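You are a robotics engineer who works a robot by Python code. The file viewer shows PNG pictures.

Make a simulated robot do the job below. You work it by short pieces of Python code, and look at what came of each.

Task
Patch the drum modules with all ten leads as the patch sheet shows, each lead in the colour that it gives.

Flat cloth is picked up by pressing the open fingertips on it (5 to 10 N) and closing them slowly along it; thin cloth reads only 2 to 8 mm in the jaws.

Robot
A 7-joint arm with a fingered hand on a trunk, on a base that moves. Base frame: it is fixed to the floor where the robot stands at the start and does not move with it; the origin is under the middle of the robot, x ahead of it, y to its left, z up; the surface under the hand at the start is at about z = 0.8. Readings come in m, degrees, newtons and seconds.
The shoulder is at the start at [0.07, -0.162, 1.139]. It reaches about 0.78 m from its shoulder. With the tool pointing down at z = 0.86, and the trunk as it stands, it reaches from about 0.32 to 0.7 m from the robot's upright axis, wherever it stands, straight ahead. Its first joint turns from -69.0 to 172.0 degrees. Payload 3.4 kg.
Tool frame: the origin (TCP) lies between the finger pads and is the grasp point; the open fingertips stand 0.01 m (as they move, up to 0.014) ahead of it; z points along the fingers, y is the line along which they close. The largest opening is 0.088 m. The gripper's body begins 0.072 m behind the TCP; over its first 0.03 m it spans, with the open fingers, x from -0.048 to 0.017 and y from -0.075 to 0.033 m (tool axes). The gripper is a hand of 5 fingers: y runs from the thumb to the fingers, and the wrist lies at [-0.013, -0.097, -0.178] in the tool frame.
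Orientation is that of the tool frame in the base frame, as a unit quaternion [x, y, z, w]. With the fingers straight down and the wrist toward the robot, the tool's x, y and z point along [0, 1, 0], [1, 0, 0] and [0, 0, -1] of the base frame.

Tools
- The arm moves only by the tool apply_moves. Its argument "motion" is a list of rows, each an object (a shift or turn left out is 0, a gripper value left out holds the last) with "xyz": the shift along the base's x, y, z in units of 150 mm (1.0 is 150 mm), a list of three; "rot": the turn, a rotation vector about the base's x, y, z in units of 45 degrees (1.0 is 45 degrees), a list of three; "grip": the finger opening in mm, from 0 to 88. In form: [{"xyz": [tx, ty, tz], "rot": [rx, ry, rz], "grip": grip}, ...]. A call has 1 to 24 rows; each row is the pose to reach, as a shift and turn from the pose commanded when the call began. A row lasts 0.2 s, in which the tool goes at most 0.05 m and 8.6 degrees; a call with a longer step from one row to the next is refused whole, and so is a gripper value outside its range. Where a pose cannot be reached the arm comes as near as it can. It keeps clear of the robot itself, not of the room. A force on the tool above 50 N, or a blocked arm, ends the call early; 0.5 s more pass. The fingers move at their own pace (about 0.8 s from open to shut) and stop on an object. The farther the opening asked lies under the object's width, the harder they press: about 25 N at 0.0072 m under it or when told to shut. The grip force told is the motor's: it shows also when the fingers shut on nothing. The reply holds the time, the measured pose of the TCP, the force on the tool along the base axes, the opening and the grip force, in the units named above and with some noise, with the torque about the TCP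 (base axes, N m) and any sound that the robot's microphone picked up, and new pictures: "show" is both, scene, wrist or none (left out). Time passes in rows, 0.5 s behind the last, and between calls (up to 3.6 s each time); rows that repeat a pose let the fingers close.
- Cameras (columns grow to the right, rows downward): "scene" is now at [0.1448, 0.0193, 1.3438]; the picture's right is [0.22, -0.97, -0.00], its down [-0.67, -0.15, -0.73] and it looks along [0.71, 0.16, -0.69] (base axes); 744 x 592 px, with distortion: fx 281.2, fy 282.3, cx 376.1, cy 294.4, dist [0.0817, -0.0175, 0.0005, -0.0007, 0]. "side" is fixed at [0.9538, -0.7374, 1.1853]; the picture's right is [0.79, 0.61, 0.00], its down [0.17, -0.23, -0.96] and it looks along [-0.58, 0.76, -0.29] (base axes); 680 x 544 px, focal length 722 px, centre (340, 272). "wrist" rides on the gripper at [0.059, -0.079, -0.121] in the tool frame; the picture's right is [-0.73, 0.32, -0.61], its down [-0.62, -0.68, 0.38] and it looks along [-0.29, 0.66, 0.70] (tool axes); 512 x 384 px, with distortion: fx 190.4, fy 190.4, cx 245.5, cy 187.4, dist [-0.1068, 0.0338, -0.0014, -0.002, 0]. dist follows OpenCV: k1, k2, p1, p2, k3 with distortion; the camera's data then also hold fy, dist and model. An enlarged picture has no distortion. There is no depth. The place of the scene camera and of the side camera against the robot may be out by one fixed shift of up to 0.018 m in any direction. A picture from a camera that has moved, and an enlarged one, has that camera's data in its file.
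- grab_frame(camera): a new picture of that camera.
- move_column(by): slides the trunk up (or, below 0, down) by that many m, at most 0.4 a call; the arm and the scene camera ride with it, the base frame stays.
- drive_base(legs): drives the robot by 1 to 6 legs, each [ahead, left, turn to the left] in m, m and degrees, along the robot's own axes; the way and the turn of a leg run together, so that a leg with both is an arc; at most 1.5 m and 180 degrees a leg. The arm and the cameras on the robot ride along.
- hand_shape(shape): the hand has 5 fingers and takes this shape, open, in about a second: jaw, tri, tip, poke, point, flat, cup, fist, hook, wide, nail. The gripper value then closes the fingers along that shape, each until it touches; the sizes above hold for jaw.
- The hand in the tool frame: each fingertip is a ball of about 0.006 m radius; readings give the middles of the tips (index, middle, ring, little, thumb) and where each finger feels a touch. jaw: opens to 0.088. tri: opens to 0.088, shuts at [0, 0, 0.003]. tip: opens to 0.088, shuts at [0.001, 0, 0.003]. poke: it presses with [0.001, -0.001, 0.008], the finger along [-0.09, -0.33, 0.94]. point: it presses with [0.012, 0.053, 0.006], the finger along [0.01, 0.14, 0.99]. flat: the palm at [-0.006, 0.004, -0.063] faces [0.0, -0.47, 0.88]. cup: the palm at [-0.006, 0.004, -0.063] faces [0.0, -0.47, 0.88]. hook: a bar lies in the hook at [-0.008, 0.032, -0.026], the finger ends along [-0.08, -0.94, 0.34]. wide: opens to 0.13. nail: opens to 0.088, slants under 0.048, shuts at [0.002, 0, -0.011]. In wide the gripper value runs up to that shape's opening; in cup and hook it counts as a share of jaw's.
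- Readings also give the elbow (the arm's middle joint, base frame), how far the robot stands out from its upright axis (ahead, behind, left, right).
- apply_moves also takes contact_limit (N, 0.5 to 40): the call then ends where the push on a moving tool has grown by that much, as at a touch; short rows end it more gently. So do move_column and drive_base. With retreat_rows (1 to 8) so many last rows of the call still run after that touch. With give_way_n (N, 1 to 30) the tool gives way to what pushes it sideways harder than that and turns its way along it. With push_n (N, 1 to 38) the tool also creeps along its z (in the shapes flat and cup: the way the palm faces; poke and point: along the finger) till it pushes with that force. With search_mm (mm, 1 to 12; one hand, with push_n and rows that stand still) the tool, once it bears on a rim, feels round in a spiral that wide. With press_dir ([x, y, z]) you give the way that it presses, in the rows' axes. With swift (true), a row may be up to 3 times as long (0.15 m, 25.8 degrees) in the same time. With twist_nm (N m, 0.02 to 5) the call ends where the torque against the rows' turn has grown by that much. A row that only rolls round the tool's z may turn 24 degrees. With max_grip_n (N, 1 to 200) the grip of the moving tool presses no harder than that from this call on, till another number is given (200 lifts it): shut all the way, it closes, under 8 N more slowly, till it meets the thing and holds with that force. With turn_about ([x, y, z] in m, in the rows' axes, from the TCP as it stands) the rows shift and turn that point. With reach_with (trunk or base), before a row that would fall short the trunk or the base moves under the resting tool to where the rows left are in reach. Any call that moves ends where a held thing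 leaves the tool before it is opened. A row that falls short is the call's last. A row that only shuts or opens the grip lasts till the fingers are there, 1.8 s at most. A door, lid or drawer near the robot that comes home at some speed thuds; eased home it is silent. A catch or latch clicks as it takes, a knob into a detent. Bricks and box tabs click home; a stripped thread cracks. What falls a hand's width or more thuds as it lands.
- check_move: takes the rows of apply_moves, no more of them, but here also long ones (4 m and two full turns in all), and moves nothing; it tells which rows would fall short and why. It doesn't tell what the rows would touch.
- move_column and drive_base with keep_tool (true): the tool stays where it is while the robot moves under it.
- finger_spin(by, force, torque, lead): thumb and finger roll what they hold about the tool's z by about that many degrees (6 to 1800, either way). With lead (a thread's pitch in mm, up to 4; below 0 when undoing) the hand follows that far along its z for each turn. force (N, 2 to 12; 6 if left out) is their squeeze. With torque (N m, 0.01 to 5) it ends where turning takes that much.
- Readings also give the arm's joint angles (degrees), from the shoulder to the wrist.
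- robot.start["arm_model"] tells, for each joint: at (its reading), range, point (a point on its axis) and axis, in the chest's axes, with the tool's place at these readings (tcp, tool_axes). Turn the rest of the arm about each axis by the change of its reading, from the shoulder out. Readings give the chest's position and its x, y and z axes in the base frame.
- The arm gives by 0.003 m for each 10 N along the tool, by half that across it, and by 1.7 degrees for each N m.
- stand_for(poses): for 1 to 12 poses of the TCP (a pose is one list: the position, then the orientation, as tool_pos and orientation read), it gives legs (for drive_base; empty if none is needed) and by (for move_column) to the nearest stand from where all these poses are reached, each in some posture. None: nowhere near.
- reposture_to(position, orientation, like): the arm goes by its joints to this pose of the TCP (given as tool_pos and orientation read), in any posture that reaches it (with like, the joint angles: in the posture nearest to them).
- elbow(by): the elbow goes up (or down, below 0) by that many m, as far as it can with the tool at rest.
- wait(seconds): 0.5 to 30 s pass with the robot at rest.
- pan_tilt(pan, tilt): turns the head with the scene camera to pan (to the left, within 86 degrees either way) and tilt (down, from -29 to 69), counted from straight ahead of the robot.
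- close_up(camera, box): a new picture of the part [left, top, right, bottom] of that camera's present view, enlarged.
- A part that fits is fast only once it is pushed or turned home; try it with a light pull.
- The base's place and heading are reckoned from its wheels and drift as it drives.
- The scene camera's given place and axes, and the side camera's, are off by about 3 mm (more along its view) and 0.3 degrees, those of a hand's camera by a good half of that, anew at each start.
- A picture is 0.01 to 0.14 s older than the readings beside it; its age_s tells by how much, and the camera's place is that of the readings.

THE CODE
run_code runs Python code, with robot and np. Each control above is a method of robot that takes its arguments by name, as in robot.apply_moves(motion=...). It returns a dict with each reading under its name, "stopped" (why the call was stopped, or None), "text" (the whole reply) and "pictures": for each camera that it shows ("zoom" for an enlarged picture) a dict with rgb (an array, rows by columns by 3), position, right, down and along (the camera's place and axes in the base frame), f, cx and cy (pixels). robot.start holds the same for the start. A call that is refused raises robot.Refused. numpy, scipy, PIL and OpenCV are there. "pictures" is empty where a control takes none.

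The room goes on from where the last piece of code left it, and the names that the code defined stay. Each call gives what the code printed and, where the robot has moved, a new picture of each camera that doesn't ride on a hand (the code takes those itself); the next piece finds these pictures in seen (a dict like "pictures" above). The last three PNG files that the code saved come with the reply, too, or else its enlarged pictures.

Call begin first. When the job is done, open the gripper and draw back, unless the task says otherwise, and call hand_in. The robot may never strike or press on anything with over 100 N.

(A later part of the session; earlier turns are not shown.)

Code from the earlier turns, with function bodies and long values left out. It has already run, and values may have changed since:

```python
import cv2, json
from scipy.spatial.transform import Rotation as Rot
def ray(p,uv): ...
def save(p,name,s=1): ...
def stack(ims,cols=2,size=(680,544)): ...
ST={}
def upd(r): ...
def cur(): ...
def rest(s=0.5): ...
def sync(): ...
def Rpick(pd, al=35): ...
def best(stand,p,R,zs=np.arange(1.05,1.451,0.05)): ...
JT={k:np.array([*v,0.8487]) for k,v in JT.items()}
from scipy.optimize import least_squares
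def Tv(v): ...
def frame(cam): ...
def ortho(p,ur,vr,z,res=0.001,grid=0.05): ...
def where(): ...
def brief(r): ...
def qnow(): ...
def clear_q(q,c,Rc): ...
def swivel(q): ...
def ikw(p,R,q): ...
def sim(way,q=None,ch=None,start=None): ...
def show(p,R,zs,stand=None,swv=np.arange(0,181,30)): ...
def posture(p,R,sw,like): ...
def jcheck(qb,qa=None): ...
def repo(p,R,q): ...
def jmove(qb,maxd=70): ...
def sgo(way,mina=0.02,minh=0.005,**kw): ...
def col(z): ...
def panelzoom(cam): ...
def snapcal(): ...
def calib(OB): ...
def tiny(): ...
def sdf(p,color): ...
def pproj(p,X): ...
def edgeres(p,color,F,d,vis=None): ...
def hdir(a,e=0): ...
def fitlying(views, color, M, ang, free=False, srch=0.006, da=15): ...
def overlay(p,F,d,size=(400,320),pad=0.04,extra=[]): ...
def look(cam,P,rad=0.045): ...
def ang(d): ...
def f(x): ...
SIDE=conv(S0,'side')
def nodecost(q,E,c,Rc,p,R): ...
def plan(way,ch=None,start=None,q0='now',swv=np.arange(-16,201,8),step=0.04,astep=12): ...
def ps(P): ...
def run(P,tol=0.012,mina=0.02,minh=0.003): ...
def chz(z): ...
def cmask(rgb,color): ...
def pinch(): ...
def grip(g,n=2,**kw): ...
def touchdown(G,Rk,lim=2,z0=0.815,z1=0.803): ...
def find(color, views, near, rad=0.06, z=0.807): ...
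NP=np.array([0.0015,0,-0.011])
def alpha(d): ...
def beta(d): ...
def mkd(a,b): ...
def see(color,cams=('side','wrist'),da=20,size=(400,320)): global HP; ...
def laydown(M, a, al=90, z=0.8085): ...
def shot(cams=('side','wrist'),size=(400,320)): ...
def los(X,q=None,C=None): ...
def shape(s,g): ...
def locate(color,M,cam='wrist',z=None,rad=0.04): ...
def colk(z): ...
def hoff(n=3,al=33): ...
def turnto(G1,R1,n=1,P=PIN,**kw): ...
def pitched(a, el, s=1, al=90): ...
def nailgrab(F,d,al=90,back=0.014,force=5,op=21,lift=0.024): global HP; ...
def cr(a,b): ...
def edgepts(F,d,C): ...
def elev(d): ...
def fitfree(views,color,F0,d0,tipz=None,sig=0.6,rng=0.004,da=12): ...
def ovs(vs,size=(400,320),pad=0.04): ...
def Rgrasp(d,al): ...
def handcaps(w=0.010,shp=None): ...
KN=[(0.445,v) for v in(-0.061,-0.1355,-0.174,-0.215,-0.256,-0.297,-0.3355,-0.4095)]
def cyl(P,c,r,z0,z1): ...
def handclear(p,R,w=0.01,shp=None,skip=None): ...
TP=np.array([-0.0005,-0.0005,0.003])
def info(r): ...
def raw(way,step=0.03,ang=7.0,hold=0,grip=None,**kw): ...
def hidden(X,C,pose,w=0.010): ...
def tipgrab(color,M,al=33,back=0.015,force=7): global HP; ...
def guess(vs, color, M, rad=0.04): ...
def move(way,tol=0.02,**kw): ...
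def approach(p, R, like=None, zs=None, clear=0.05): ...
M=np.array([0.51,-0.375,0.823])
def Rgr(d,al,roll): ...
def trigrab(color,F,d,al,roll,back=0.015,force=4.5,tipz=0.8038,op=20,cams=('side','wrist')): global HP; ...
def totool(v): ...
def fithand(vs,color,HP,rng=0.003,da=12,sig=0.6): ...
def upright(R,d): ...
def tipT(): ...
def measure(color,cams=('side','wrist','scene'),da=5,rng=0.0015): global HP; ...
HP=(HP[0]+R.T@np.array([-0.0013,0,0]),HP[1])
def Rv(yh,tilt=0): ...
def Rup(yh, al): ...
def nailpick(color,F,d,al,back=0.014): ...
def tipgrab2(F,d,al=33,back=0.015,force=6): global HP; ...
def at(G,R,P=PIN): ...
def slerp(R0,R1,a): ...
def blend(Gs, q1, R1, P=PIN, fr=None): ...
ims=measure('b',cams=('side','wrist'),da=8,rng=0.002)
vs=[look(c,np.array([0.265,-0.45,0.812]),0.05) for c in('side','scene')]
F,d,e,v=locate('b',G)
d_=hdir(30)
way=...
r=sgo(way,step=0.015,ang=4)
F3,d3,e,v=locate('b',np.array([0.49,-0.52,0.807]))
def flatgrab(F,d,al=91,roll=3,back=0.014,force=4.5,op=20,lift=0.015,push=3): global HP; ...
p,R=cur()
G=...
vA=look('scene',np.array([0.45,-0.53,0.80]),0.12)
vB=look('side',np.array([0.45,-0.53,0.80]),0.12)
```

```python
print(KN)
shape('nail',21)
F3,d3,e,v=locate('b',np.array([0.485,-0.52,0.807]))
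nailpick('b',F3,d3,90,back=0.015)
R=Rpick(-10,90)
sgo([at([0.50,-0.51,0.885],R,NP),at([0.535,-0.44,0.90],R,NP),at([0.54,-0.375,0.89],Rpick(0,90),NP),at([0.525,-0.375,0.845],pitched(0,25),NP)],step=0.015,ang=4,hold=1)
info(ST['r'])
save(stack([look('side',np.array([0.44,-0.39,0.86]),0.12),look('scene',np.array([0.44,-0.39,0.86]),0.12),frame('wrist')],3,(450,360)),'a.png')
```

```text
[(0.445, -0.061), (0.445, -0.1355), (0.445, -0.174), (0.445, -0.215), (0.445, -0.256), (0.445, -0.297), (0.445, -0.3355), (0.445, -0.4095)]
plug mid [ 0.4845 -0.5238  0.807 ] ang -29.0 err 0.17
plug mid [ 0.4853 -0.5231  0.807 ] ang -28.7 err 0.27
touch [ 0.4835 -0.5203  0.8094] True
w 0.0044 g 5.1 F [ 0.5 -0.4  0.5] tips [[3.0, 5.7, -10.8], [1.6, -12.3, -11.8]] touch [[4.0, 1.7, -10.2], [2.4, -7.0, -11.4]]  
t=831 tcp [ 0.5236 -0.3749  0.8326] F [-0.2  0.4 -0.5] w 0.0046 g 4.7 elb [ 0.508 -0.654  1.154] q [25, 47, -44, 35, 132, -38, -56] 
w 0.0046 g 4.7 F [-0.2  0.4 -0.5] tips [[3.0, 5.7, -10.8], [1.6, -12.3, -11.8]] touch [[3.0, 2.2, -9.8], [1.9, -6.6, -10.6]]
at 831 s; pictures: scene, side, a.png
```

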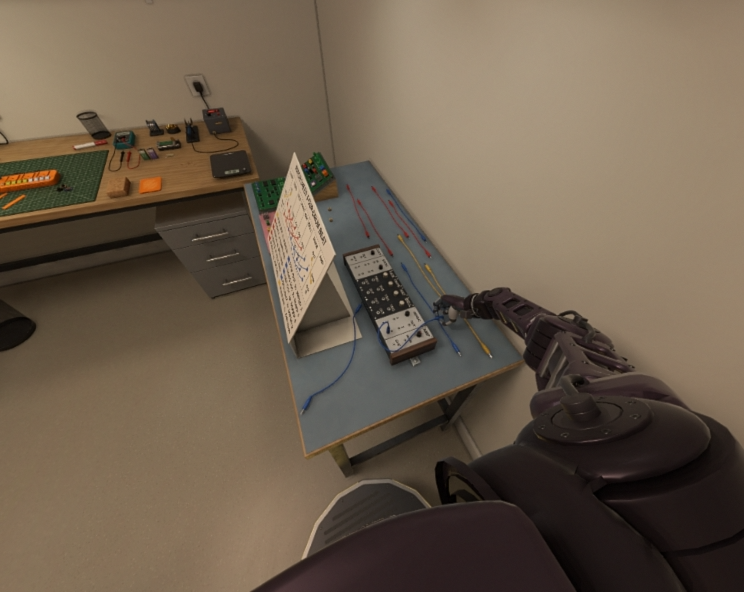

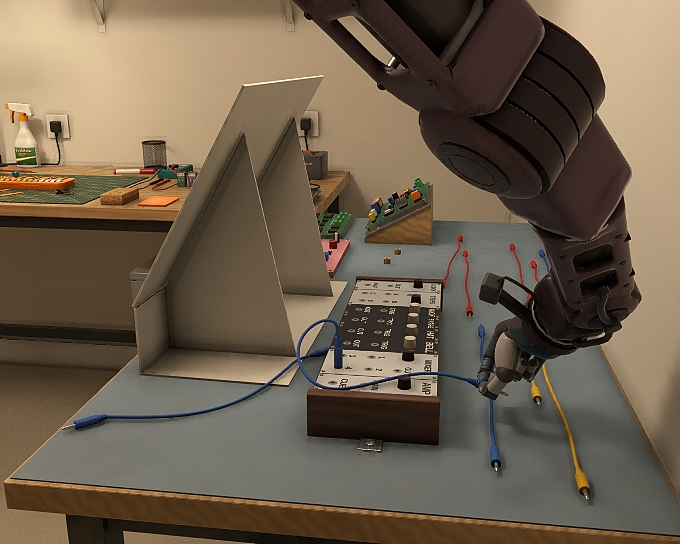

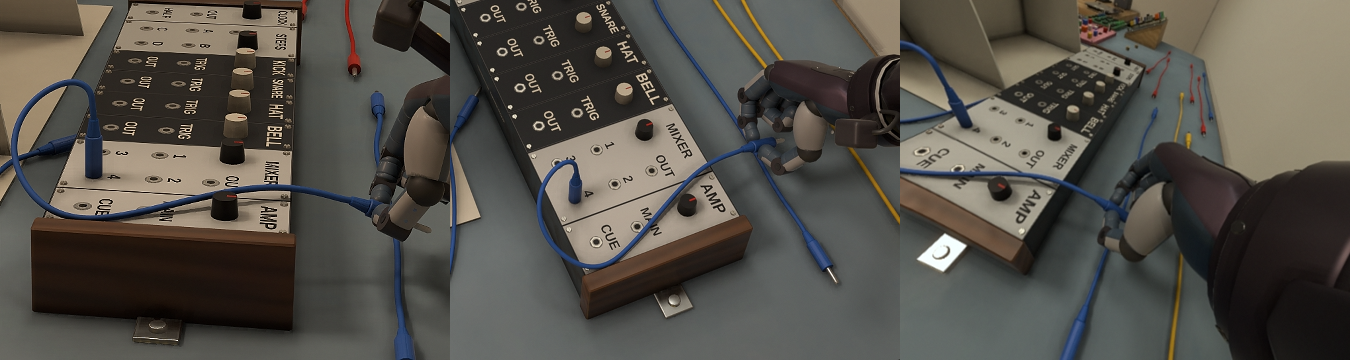

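```python
sgo([at([0.514,-0.375,0.831],pitched(0,38),NP)],step=0.005,ang=3,hold=1,minh=-0.002)
i0=look('side',np.array([0.50,-0.375,0.835]),0.05)
grip(20,4)
p,R=ST['cmd'];raw([(p+[0.012,0,0.02],R),(p+[0.03,0,0.06],R)],step=0.008,hold=2)
M=np.array([0.51,-0.375,0.828]);vs=[look(c,M,0.05) for c in('side','scene')]
F,d=guess(vs,'b',M);F3,d3=fitfree(vs,'b',F,d)
save(stack([i0]+ovs(vs,(450,360),0.05),3,(450,360)),'a.png')
```

```text
Traceback (most recent call last):
  File "code123", line 1, in <module>
    sgo([at([0.514,-0.375,0.831],pitched(0,38),NP)],step=0.005,ang=3,hold=1,minh=-0.002)
    ~~~^^^^^^^^^^^^^^^^^^^^^^^^^^^^^^^^^^^^^^^^^^^^^^^^^^^^^^^^^^^^^^^^^^^^^^^^^^^^^^^^^
  File "code24", line 5, in sgo
    raise RuntimeError('unsafe path %s'%s)
RuntimeError: unsafe path {'q': array([ 28.,  39., -36.,  18., 135., -56., -63.]), 'arm': 0.039, 'hand': 0.034, 'marg': 16, 'err': 0.0284, 'jump': 17, 'sw': 78}
at 831 s; pictures: none, as the robot has not moved
```

```python
colk(1.26);info(ST['r'])
sgo([at([0.514,-0.375,0.831],pitched(0,38),NP)],step=0.005,ang=3,hold=1,minh=-0.002)
i0=look('side',np.array([0.50,-0.375,0.835]),0.05)
grip(20,4)
p,R=ST['cmd'];raw([(p+[0.012,0,0.02],R),(p+[0.02,0,0.06],R)],step=0.008,hold=2)
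M=np.array([0.51,-0.375,0.828]);vs=[look(c,M,0.05) for c in('side','scene','wrist')]
save(stack([i0]+vs,2,(500,400)),'a.png')
```

```text
w 0.0052 g 5.6 F [-1.2  0.4  0.8] tips [[3.2, 5.8, -11.8], [1.6, -12.3, -11.8]] touch [[1.8, 1.9, -10.0], [2.4, -7.4, -10.6]]  
t=836 tcp [ 0.5089 -0.3761  0.819 ] F [0.3 0.3 0.2] w 0.0052 g 5.6 elb [ 0.548 -0.678  1.095] q [21, 57, -43, 51, 139, -43, -45]
at 840 s; pictures: scene, side, a.png
```

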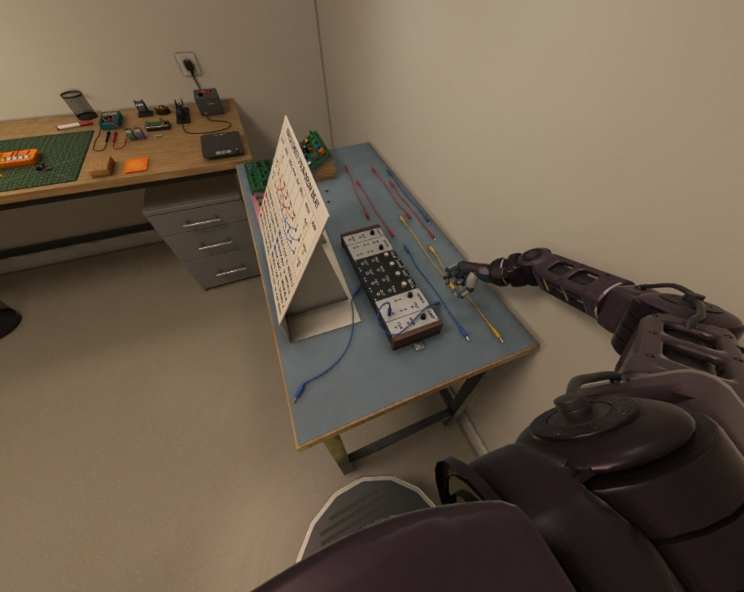

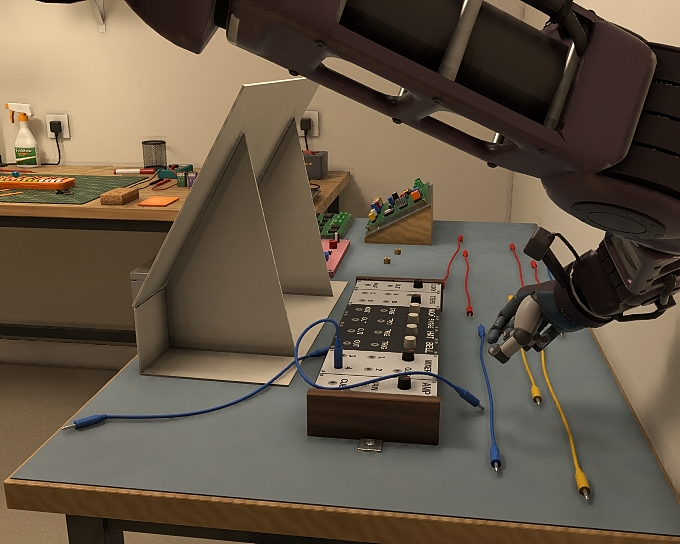

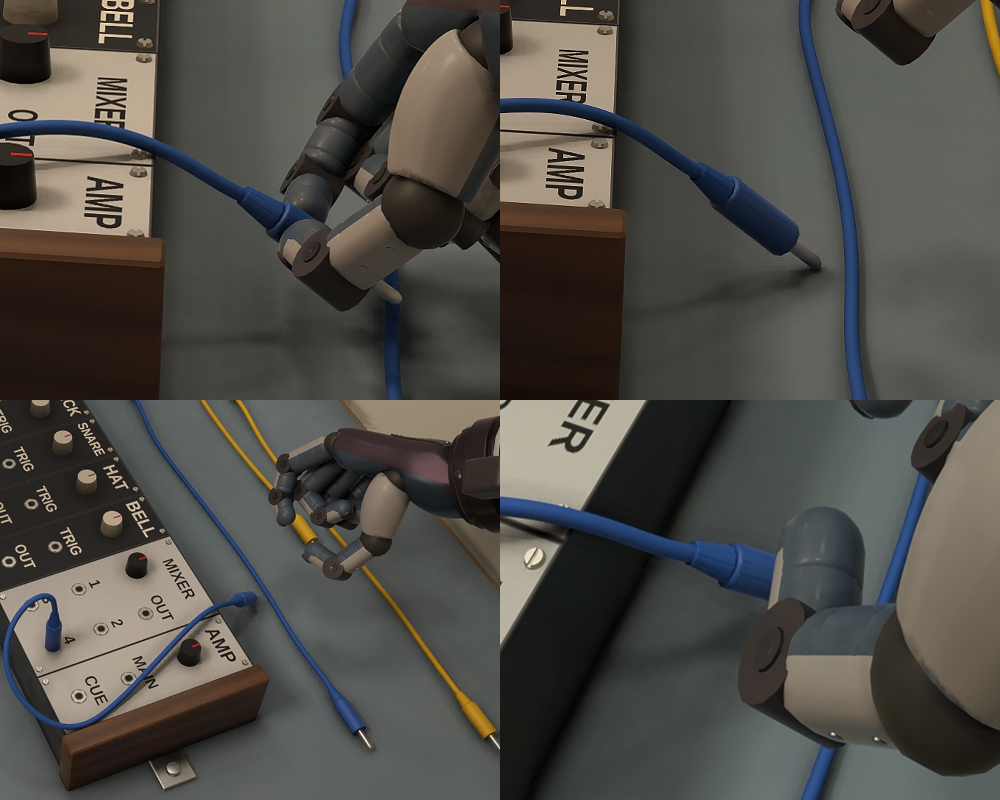

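```python
F3,d3=fitfree(vs,'b',np.array([0.518,-0.375,0.813]),hdir(0,-40),tipz=0.8038,rng=0.005,da=15);ims=ovs(vs)
for al in(20,28):
  for roll in(-30,0,30):
    Rk=Rgr(d3,al,roll);p=F3-0.015*d3-Rk@TP;print(al,roll,handclear(p,Rk,0.02,'tri'),best(where(),p,Rk,np.array([1.26,1.33])))
save(stack(ims,3,(400,320)),'a.png')
```

```text
tip [ 0.5277 -0.358   0.803 ] ang 26.1 el -41.3 n 101 score 0.053 offs [ 0.7 -0.1  0.   0.3 -0.4 -0.2]
20 -30 [(-7.0, 'case', [7, 26, -24]), (4.8, 'mat', [7, 16, 3]), (5.8, 'knob', [-9, 28, -56])] (np.float64(0.08), np.float64(1.33), np.int64(140), array([  70.,   50., -134.,   72., -144.,   14., -156.]), np.float64(0.003), 13)
20 0 [(-7.0, 'case', [7, 26, -24]), (10.3, 'mat', [7, 16, 3]), (16.9, 'knob', [7, 27, -53])] (np.float64(0.23), np.float64(1.26), np.int64(0), array([  7.,   5.,  35.,  94.,  21., -61., -72.]), np.float64(0.009), 20)
20 30 [(-1.8, 'case', [4, -25, -47]), (7.0, 'mat', [0, -16, 3]), (9.2, 'cheek', [5, -25, -52])] (np.float64(0.2), np.float64(1.26), np.int64(0), array([ -0.,  -0.,  35.,  95.,  26., -35., -54.]), np.float64(0.008), 23)
28 -30 [(-7.0, 'case', [7, 26, -24]), (5.7, 'mat', [7, 16, 3]), (7.6, 'knob', [7, 27, -60])] (np.float64(0.14), np.float64(1.26), np.int64(40), array([ 14.,  35.,  -1.,  81.,  37., -75., -57.]), np.float64(0.005), 6)
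28 0 [(-5.4, 'case', [7, 27, -27]), (11.2, 'mat', [7, 16, 3]), (20.2, 'knob', [7, 27, -47])] (np.float64(0.32), np.float64(1.33), np.int64(140), array([  62.,   56., -128.,   75.,  149.,   21.,  -71.]), np.float64(0.013), 15)
28 30 [(5.1, 'case', [4, -25, -47]), (7.0, 'mat', [0, -16, 3]), (11.2, 'cheek', [8, -22, -62])] (np.float64(0.32), np.float64(1.33), np.int64(140), array([  49.,   55., -118.,   75.,  138.,   49.,  -45.]), np.float64(0.013), 26)
at 840 s; pictures: a.png
```

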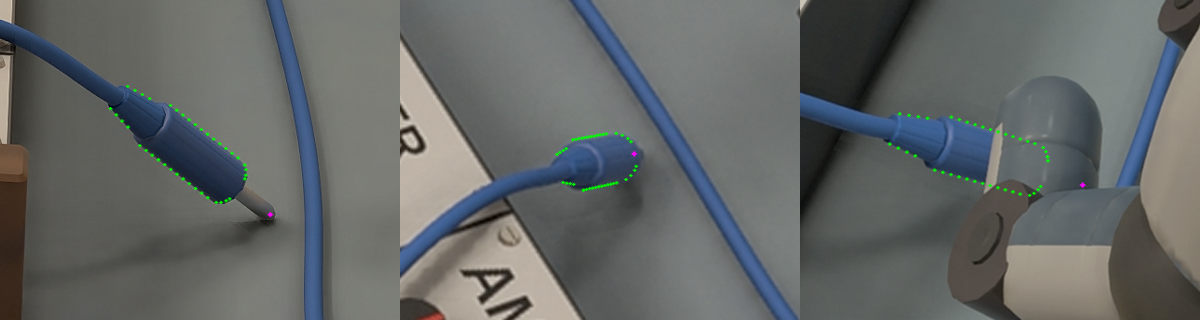

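```python
def pickroll(F,d,als=(26,30,34),rolls=range(-60,61,10),back=0.015,op=0.018,cap=6):
    out=[]
    for al in als:
        for roll in rolls:
            Rk=Rgr(d,al,roll);p=F-back*d-Rk@TP;c=handclear(p,Rk,op,'tri')[0]
            out.append((min(c[0],cap)-0.12*al-0.01*abs(roll),al,roll,c))
    out.sort(reverse=True);print(out[:3]);return out[0][1:3]
al,roll=pickroll(F3,d3)
Rk=Rgr(d3,al,roll);pk=F3-0.015*d3-Rk@TP
shape('tri',18)
show(pk,Rk,[1.26],swv=np.arange(0,161,20))
move([(pk+[0.01,0,0.07],Rk)])
print(los(F3));save(stack([overlay(look(c,F3,0.05),F3,d3,pad=0.05) for c in('side','wrist','scene')],3,(400,320)),'a.png')
```

```text
[(2.1000000000000005, 30, 30, (6.8, 'case', [4, -25, -47])), (1.72, 34, 20, (6.3, 'case', [7, 26, -24])), (1.6199999999999999, 34, 30, (7.4, 'mat', [0, -16, 3]))]
 z 1.26 sw   0 [  2.   2.  40.  93.  37. -45. -59.] cl 0.014 self 0.036 m 24
 z 1.26 sw   0 [   2.    2.   40.   93. -143.   45.  121.] cl 0.014 self 0.036 m 21
 z 1.26 sw  20 [ -5.  13.  26.  93.  35. -36. -40.] cl 0.014 self 0.066 m 35
 z 1.26 sw  20 [  -5.   13.   26.   93. -145.   36.  140.] cl 0.014 self 0.066 m 19
 z 1.26 sw  40 [-10.  26.  13.  93.  26. -28. -14.] cl 0.014 self 0.099 m 48
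 z 1.26 sw  40 [ -10.   26.   13.   93. -154.   28.  166.] cl 0.014 self 0.099 m 6
 z 1.26 sw  60 [-11.  39.  -1.  93.   7. -23.  21.] cl 0.014 self 0.133 m 51
 z 1.26 sw  80 [ -8.  52. -19.  93. -16. -25.  60.] cl 0.014 self 0.160 m 51
 z 1.26 sw 100 [  5.  63. -45.  93. -31. -31.  90.] cl 0.014 self 0.179 m 50
 z 1.26 sw 100 [  5.  63. -45.  93. 149.  31. -90.] cl 0.014 self 0.179 m 14
 z 1.26 sw 120 [ 35.  69. -87.  93. -37. -40. 113.] cl 0.014 self 0.186 m 41
 z 1.26 sw 120 [ 35.  69. -87.  93. 143.  40. -67.] cl 0.014 self 0.186 m 20
 z 1.26 sw 140 [  67.   64. -132.   93.  -37.  -49.  130.] cl 0.014 self 0.184 m 15
 z 1.26 sw 140 [  67.   64. -132.   93.  143.   49.  -50.] cl 0.014 self 0.184 m 15
t=848 tcp [ 0.517  -0.3675  0.8951] F [ 0.2 -0.2  0.5] w 0.0162 g 0.1 elb [ 0.487 -0.787  1.011] q [-11, 36, 12, 104, 23, -38, 1] 
-0.041407043978835115
at 847 s; pictures: scene, side, a.png
```

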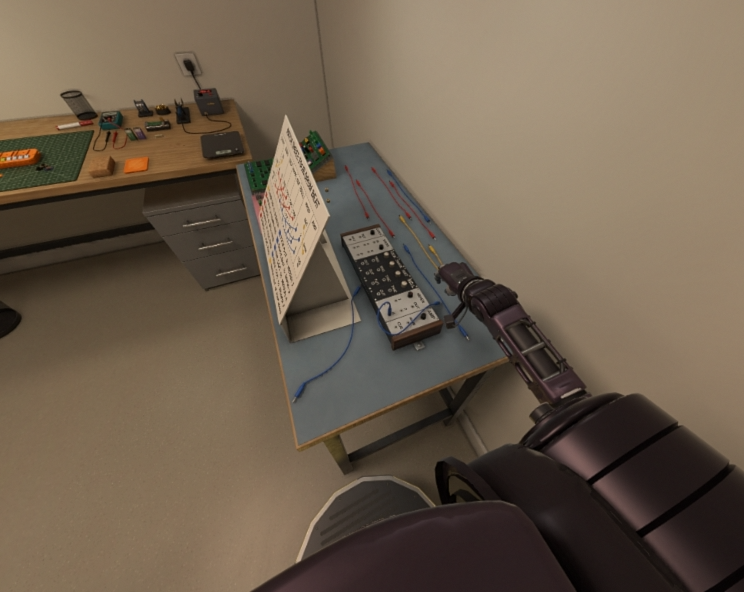

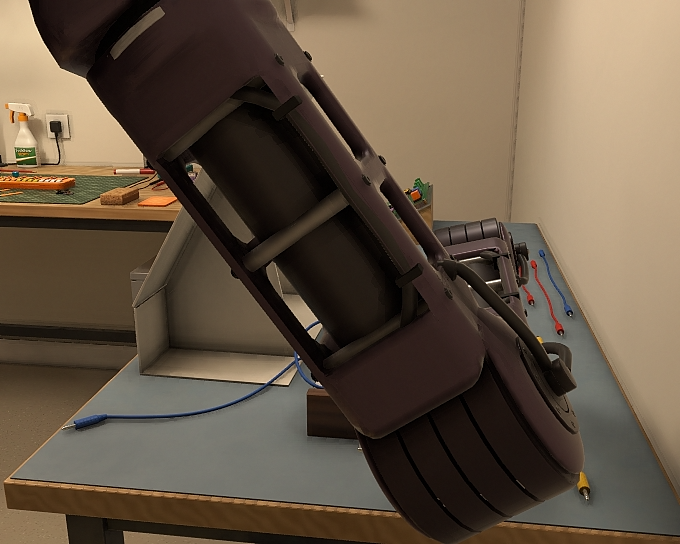

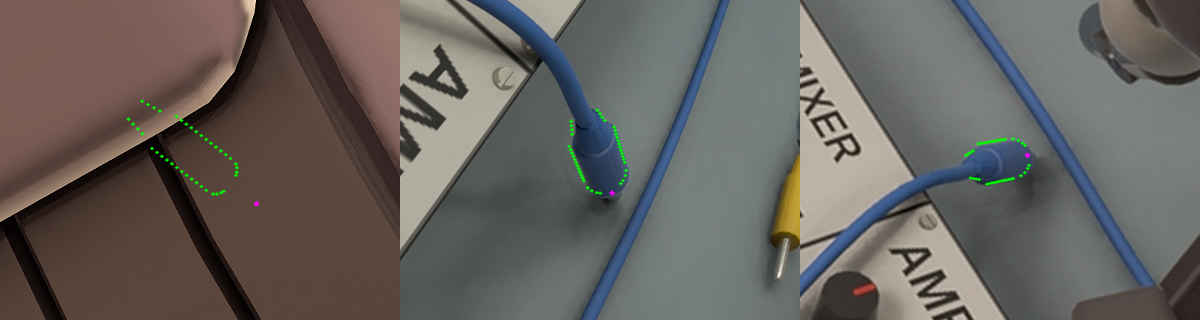

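```python
def elb(by):
    c=ST['cmd'];r=upd(robot.elbow(by=by));sync()
    if r['stopped']: print(r['text'])
    else: ST['cmd']=c if np.linalg.norm(c[0]-cur()[0])<0.0015 else ST['cmd']
    return r
r=elb(0.2);brief(r);print(los(F3),swivel(qnow()))
ims=trigrab('b',F3,d3,al,roll,op=18)
ims+=measure('b',da=10,rng=0.002)
save(stack(ims,3,(400,320)),'f.png')
```

```text
t=850 tcp [ 0.5171 -0.3673  0.8953] F [-0.3 -0.9 -0.1] w 0.0162 g 0.1 elb [ 0.595 -0.703  1.189] q [35, 78, -78, 104, -23, -38, 98] 
0.0671292788329604 114.34542083663489
tip [ 0.5294 -0.3559  0.8026] ang 26.6 el -41.2 n 80 score 0.061 offs [-0.9  0.4  0.4  0.4]
[(7.0, 'mat', [0, -16, 3]), (8.3, 'case', [4, -25, -47]), (13.5, 'cheek', [8, -22, -62])]
w 0.0018 g 4.8 F [ 0.5 -0.4  0.6] tips [[8.3, 4.8, 4.2], [-8.7, 7.9, 4.5], [-0.6, -9.0, 3.1]] touch [[5.0, 3.0, 1.4], [-5.0, 4.3, 7.6], [-0.1, -4.3, 1.7]]  
w 0.0003 g 3.2 F [-0.6  0.7  0.7] tips [[8.8, 5.6, 3.5], [-8.2, 7.1, 3.5], [1.3, -8.3, 3.2]] touch [[5.1, 4.3, 0.6], [-4.3, 4.8, 6.5], [1.7, -4.7, 3.0]]  
in hand: tip [-5.9  6.  23.4] alpha 22.8 beta 6.0 n 59 score 0.123 offs [ 0.  -0.   1.7  0.1 -0.5  1.1]
   world tip [ 0.52   -0.3525  0.8359] tilt [32.2 25.9]
at 857 s; pictures: scene, side, f.png
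```

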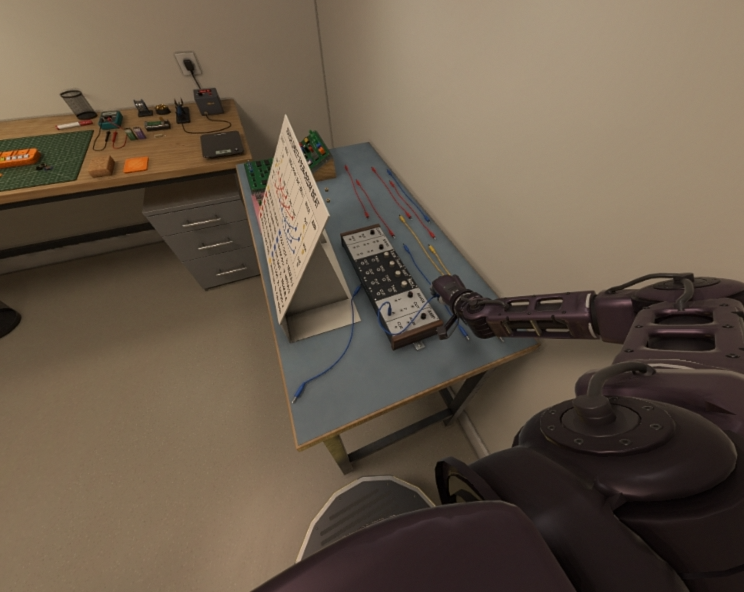

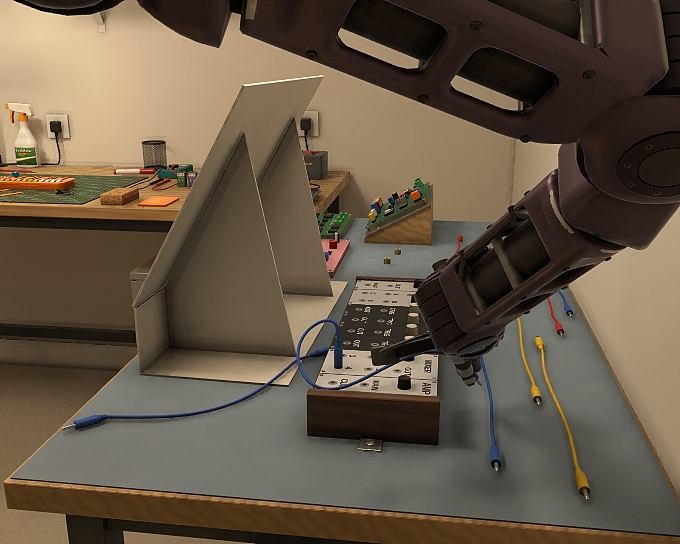

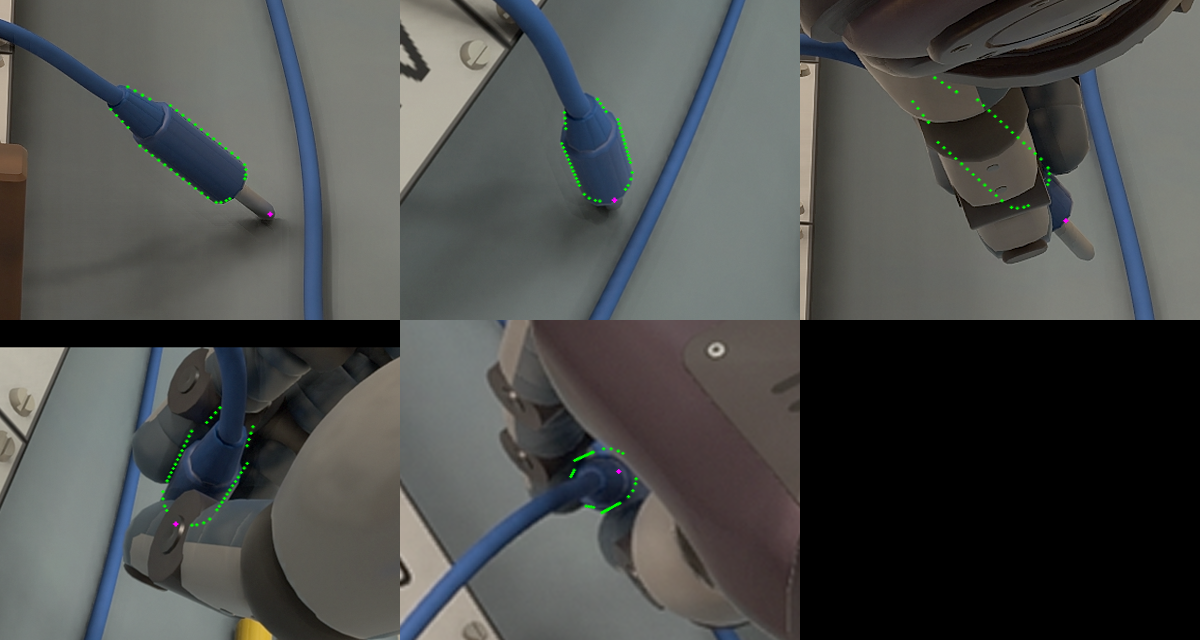

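```python
HP=(TP+[0.001,0.0015,0]+0.015*mkd(22,-3),mkd(22,-3))
J=JT['H_O'];hc=frame('scene')['position'];print(hc)
for yh in range(20,141,10):
    R=Rup(yh,22);X=J+[0,0,0.008];p=X-R@tipT();pts=np.array([X,X+[0,0,0.005],X+[0,0,0.012],J])
    print(yh,'head',(~hidden(pts,hc,(p,R))).astype(int),'side',(~hidden(pts,SIDE['position'],(p,R))).astype(int),'wrist',(~hidden(pts,p+R@[0.059,-0.079,-0.121],(p,R))).astype(int),best(where(),p,R,np.array([1.26])))
p,R=ST['cmd']
r=sgo(turnto([0.505,-0.35,0.91],Rup(95,22),P=TP),step=0.012,ang=4,hold=1);info(r)
tiny()
```

```text
[ 0.1809 -0.7295  1.4452]
20 head [0 0 0 0] side [1 1 1 1] wrist [0 0 0 0] (np.float64(0.95), np.float64(1.26), np.int64(120), array([  84.,   36., -126.,   85., -139.,   67.,  -22.]), np.float64(0.049), 14)
30 head [0 0 0 0] side [1 1 1 1] wrist [0 0 0 0] (np.float64(1.31), np.float64(1.26), np.int64(120), array([  84.,   39., -126.,   88.,   35.,  -61.,  152.]), np.float64(0.066), 20)
40 head [1 0 0 1] side [1 1 1 1] wrist [0 0 0 0] (np.float64(1.41), np.float64(1.26), np.int64(120), array([  84.,   43., -126.,   89.,   30.,  -53.,  146.]), np.float64(0.066), 21)
50 head [1 1 0 1] side [1 1 1 1] wrist [0 0 0 0] (1.5, np.float64(1.26), np.int64(80), array([ 46.,  49., -66.,  89.,  22., -58., 103.]), np.float64(0.066), 23)
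60 head [1 0 0 1] side [1 1 1 1] wrist [0 0 0 0] (1.5, np.float64(1.26), np.int64(60), array([ 30.,  42., -38.,  87.,  25., -56.,  73.]), np.float64(0.066), 25)
70 head [1 0 0 1] side [1 1 1 1] wrist [0 0 0 0] (1.5, np.float64(1.26), np.int64(40), array([ 23.,  32., -16.,  84.,  30., -58.,  42.]), np.float64(0.066), 23)
80 head [1 1 0 1] side [1 1 1 1] wrist [0 0 0 0] (1.5, np.float64(1.26), np.int64(40), array([ 25.,  32., -14.,  80.,  41., -57.,  26.]), np.float64(0.066), 24)
90 head [1 1 0 1] side [1 1 1 1] wrist [0 0 0 0] (1.5, np.float64(1.26), np.int64(40), array([ 28.,  33., -14.,  74.,  52., -58.,  10.]), np.float64(0.066), 23)
100 head [1 1 0 1] side [1 1 1 1] wrist [0 0 0 0] (1.5, np.float64(1.26), np.int64(60), array([ 37.,  42., -36.,  67.,  75., -49.,  -1.]), np.float64(0.066), 32)
110 head [1 1 1 1] side [1 1 1 1] wrist [0 0 0 0] (1.5, np.float64(1.26), np.int64(60), array([ 42.,  40., -38.,  58.,  85., -54., -19.]), np.float64(0.066), 27)
120 head [1 1 1 1] side [1 1 1 1] wrist [0 0 0 0] (1.5, np.float64(1.26), np.int64(80), array([ 56.,  41., -65.,  46., 113., -52., -38.]), np.float64(0.066), 29)
130 head [1 1 1 1] side [1 1 1 1] wrist [0 0 0 0] (np.float64(0.64), np.float64(1.26), np.int64(60), array([ 57.,  31., -46.,  28., 100., -69., -54.]), np.float64(0.066), 12)
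140 head [1 1 1 1] side [1 1 1 1] wrist [0 0 0 0] None
t=862 tcp [ 0.5056 -0.3497  0.914 ] F [-0.5 -0.1  0.4] w 0.0016 g 2.8 elb [ 0.589 -0.683  1.174] q [34, 72, -54, 79, 109, -34, -12] 
w 0.0016 g 2.8 F [-0.5 -0.1  0.4] tips [[6.9, 3.7, 2.9], [-7.2, 7.2, 2.7], [0.7, -7.7, 2.0]] touch [[6.3, 3.6, 0.9], [-3.7, 4.7, 4.4], [1.0, -2.8, 2.7]]
at 862 s; pictures: scene, side, t.png
```

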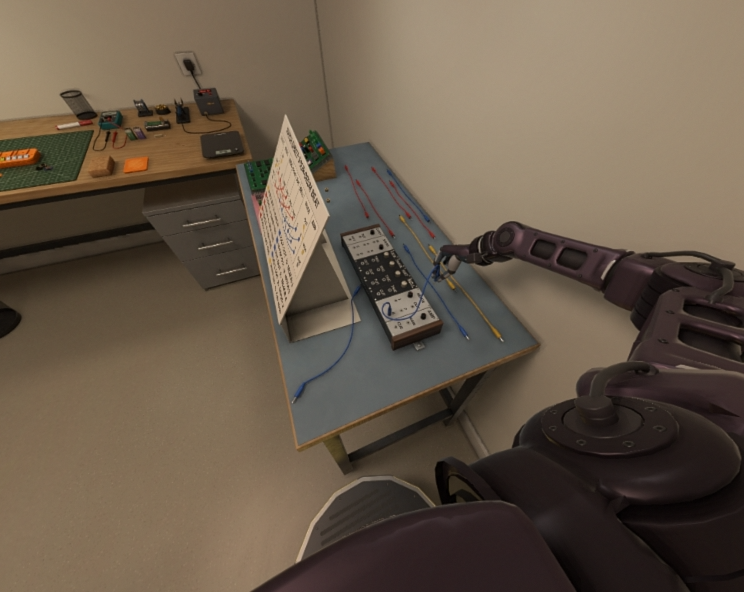

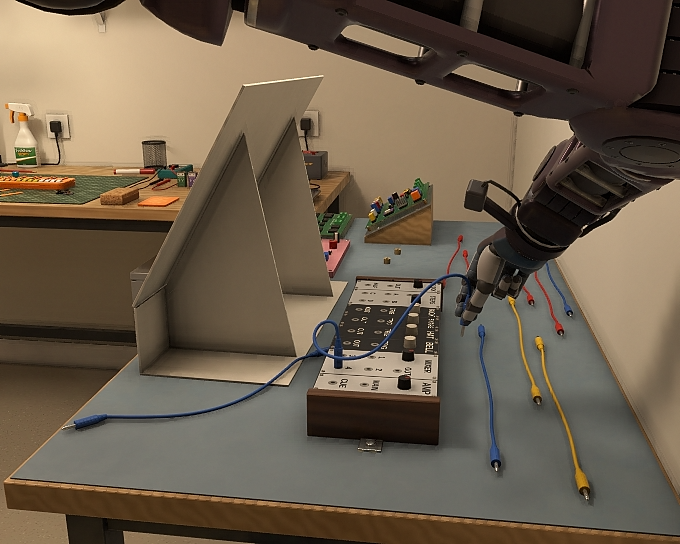

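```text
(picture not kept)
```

```python
R=Rup(100,22)
r=sgo([at([0.47,-0.35,1.0],R,TP),at([0.41,-0.33,1.07],R,TP),at([0.36,-0.29,1.05],R,TP),at([0.36,-0.26,0.96],R,TP),(J+[0,0,0.014]-R@tipT(),R)],step=0.015,ang=4,hold=2);info(r)
def aimview(J,cams=('side','scene'),h=0.022,size=(600,480)):
    p,R=cur();X=p+R@tipT();C=(X+J)/2+[0,0,0.004];ims=[];ST['av']=[]
    for c in cams:
        v=look(c,C,h*1.15);c0=pproj(v,C[None])[0];D=(C-v['position'])@v['along'];s=size[0]/(2*h*v['f']/D)
        A=np.array([[s,0,size[0]/2-s*c0[0]],[0,s,size[1]/2-s*c0[1]]]);im=cv2.warpAffine((255*(v['rgb']/255.)**0.8).astype('u1'),A,size,flags=cv2.INTER_CUBIC)
        for Y,cl in((X,(255,0,255)),(J,(0,255,255)),(p+R@HP[0],(0,255,0))):
            uv=A@[*pproj(v,Y[None])[0],1];cv2.circle(im,tuple(int(round(t*8)) for t in uv),16,cl,-1,cv2.LINE_AA,3)
            print(c,uv.round(0),end=' ')
        print('px/mm %.1f'%(size[0]/h/2000));ims.append(im);ST['av'].append((v,A))
    save(np.hstack(ims),'a.png')
aimview(J)
```

```text
t=869 tcp [ 0.3668 -0.2546  0.8946] F [-0.1 -0.2 -0.2] w 0.0024 g 2.8 elb [ 0.506 -0.59   1.113] q [47, 47, -56, 66, 85, -41, 2] 
w 0.0024 g 2.8 F [-0.1 -0.2 -0.2] tips [[7.9, 4.2, 3.0], [-7.2, 7.2, 2.7], [-0.3, -7.4, 2.4]] touch [[5.5, 4.5, 1.5], [-2.9, 5.4, 3.9], [1.2, -1.9, 3.0]]  
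side [303. 198.] side [296. 384.] side [304.  15.] px/mm 13.6
scene [300. 208.] scene [300. 342.] scene [294.  74.] px/mm 13.6
at 869 s; pictures: scene, side, a.png
```

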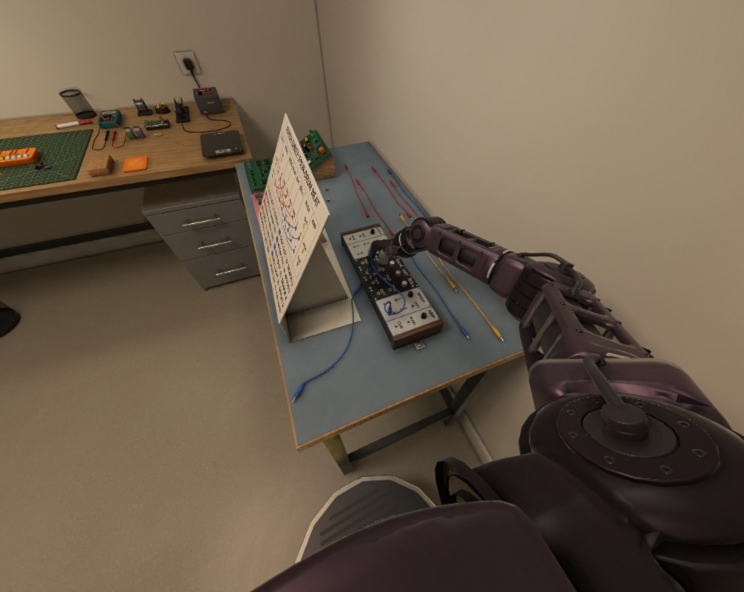

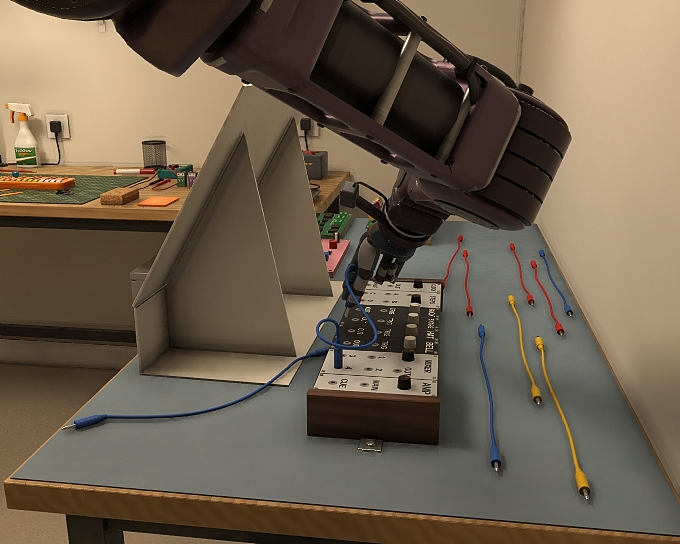

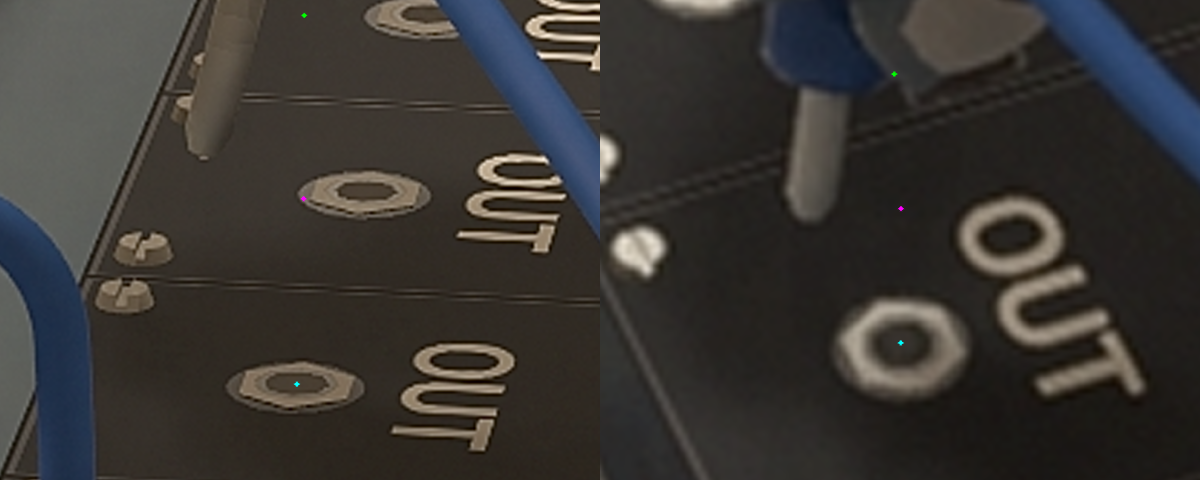

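```python
def click(tips,ups=None,holes=None,J=None):
    # tips/ups: picture points of the pin's tip and of a point higher up on its axis, per view of aimview
    global HP
    p,R=cur();obs=[];N=[]
    for i,(v,A) in enumerate(ST['av']):
        un=lambda q:np.linalg.solve(A[:,:2],np.array(q,float)-A[:,2])
        off=0 if holes is None or holes[i] is None else pproj(v,J[None])[0]-un(holes[i])
        if tips[i] is not None: obs.append((v,un(tips[i])+off))
        if ups and ups[i] is not None:
            n=cr(ray(v,un(tips[i])+off),ray(v,un(ups[i])+off));N.append(n/np.linalg.norm(n))
    ts=[t for i,t in enumerate(ST['r']['touch']) if i in(0,1,4) and t is not None]
    c0=np.mean(ts,axis=0) if len(ts)==3 else TP+[0.001,0.0015,0];Cw=p+R@c0;X0=p+R@tipT();d0=R@HP[1]
    def f(x):
        X=X0+x[:3]/1e3;d=d0+R@np.array([x[3],x[4],0])/57.3;d/=np.linalg.norm(d);e=[]
        for v,uv in obs: e+=list(cr(X-v['position'],ray(v,uv)/np.linalg.norm(ray(v,uv)))*1e3/0.25)
        e+=[n@d*57.3/1.2 for n in N];e+=list(cr(Cw-X,d)*1e3/1.5);e+=list(x[:3]/6)+list(x[3:]/12)
        return np.array(e),X,d
    s=least_squares(lambda x:f(x)[0],np.zeros(5));e,X,d=f(s.x)
    HP=((X-0.014*d-p)@R,d@R)
    print('tip',X,'tilt',np.degrees(d[:2]).round(1),'| tool tip',(tipT()*1e3).round(1),'alpha %.1f beta %.1f'%(alpha(HP[1]),beta(HP[1])),'cost %.1f'%s.cost)
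def over(J,h=0.005,up=True):
    p,R=cur();pc,Rc=ST['cmd'];R1=upright(Rc,HP[1]) if up else Rc
    X=p+R@tipT();rv=np.degrees(Rot.from_matrix(R1@Rc.T).magnitude())
    way=[(J+[0,0,max(h,X[2]-J[2])]-R1@tipT(),R1),(J+[0,0,h]-R1@tipT(),R1)]
    print('clear',handclear(J+[0,0,-0.009]-R1@tipT(),R1,0.01,'tri')[:2])
    r=raw(way,step=0.006,ang=3,hold=2);info(r)
click([(203,157),(208,219)],[(238,0),(222,90)])
over(J,0.005);aimview(J)
```

```text
tip [ 0.3579 -0.2563  0.8661] tilt [-10.6  -9.6] | tool tip [-2.3 -0.  29.8] alpha 9.7 beta -7.6 cost 2.4
clear [(10.8, 'case', [0, -12, 3]), (40.6, 'knob', [-34, 0, -36])]
w 0.0023 g 3.2 F [-0.1 -0.8 -0. ] tips [[7.9, 4.2, 3.0], [-7.2, 7.2, 2.7], [-0.3, -7.4, 2.4]] touch [[6.1, 4.3, 1.7], [-2.8, 5.0, 2.5], [1.1, -2.5, 3.0]]  
side [298. 250.] side [301. 332.] side [300.  71.] px/mm 13.6
scene [298. 248.] scene [302. 303.] scene [297. 121.] px/mm 13.6
at 871 s; pictures: scene, side, a.png
```

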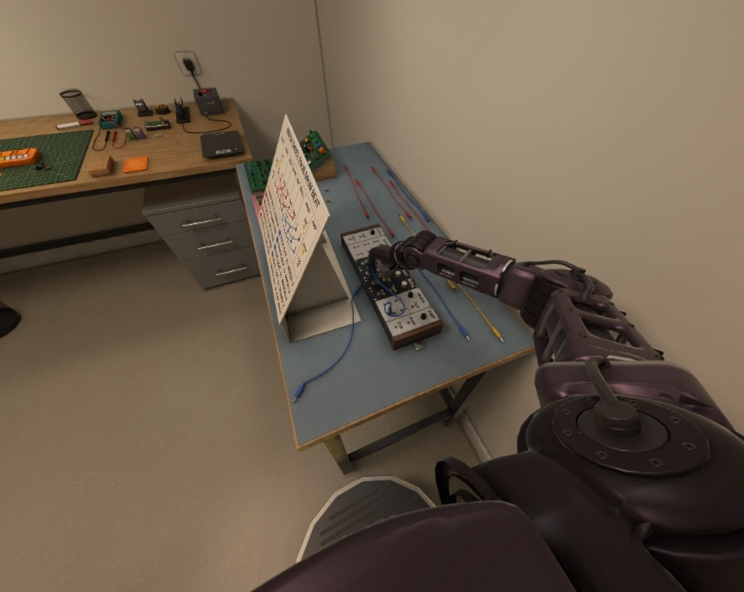

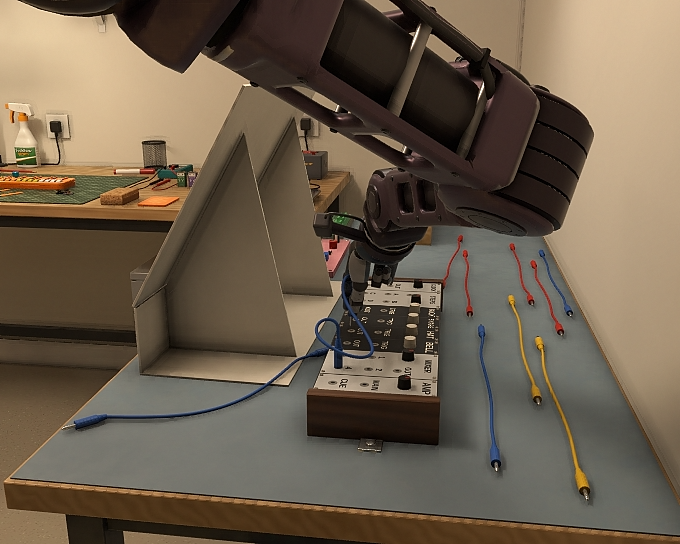

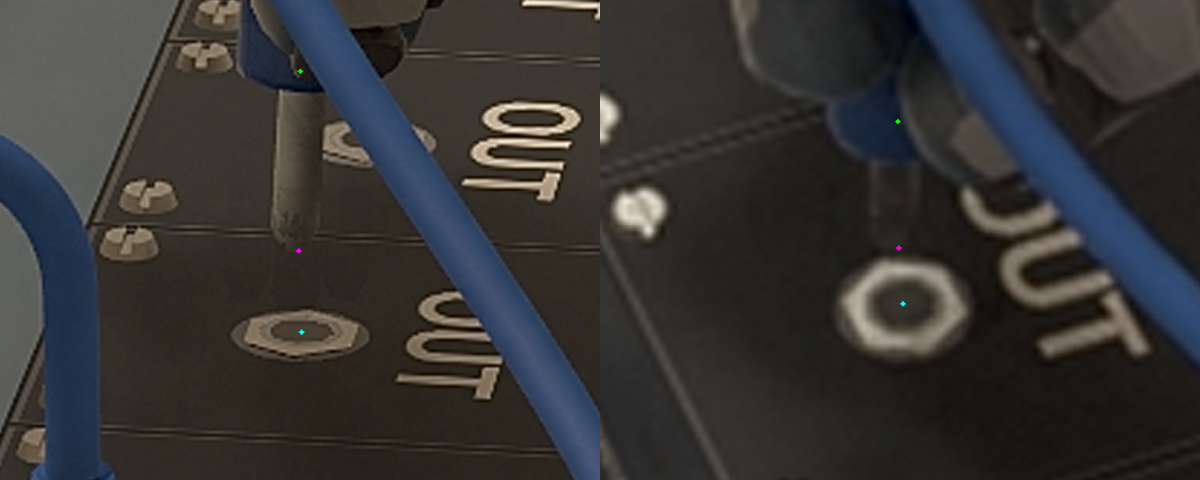

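```python
def Fm(r): return Tv(r['mean force'] if 'mean force' in r else r['force'])
def enter(J,dx=(0,0),fmax=3.3,depth=0.009):
    p,R=ST['cmd'];pm,Rm=cur();X=pm+Rm@tipT()
    p=p+[dx[0],dx[1],0];raw([(p,R)],hold=1)
    z0=X[2]-J[2]-0.0005
    if z0>0: p=p-[0,0,z0];raw([(p,R)],step=0.0015,hold=1)
    for i in range(10):
        p=p-[0,0,0.0015];r=raw([(p,R)],step=0.0008,hold=2);f=Fm(r);pm,Rm=cur();dz=J[2]-(pm+Rm@tipT())[2]
        print('depth %.1f F'%(dz*1e3),f.round(1),end=' | ')
        if f[2]>(1.6 if dz<0.002 else fmax) or dz>depth: break
        if np.hypot(f[0],f[1])>0.7: p=p+np.r_[f[:2],0]*0.00025
    print();info(r);return dz
dz=enter(J,(0.0004,0));aimview(J)
```

```text
depth 2.0 F [-0.1  0.3  0.3] | depth 2.5 F [-0.2 -0.4  0.5] | depth 5.1 F [0.9 0.7 1.8] | depth 5.3 F [0.5 0.5 2.4] | depth 5.5 F [ 0.5 -0.7  3.5] | 
w 0.0005 g 4.5 F [ 0.5 -1.1  2.8] tips [[7.9, 4.2, 3.0], [-8.0, 5.5, 3.2], [0.2, -5.6, 1.6]] touch [[5.8, 5.0, 4.3], [-3.9, 4.0, 3.3], [1.0, -0.5, 3.5]]  
side [304. 328.] side [295. 254.] side [306. 149.] px/mm 13.6
scene [308. 302.] scene [293. 249.] scene [307. 178.] px/mm 13.6
at 878 s; pictures: scene, side, a.png
```

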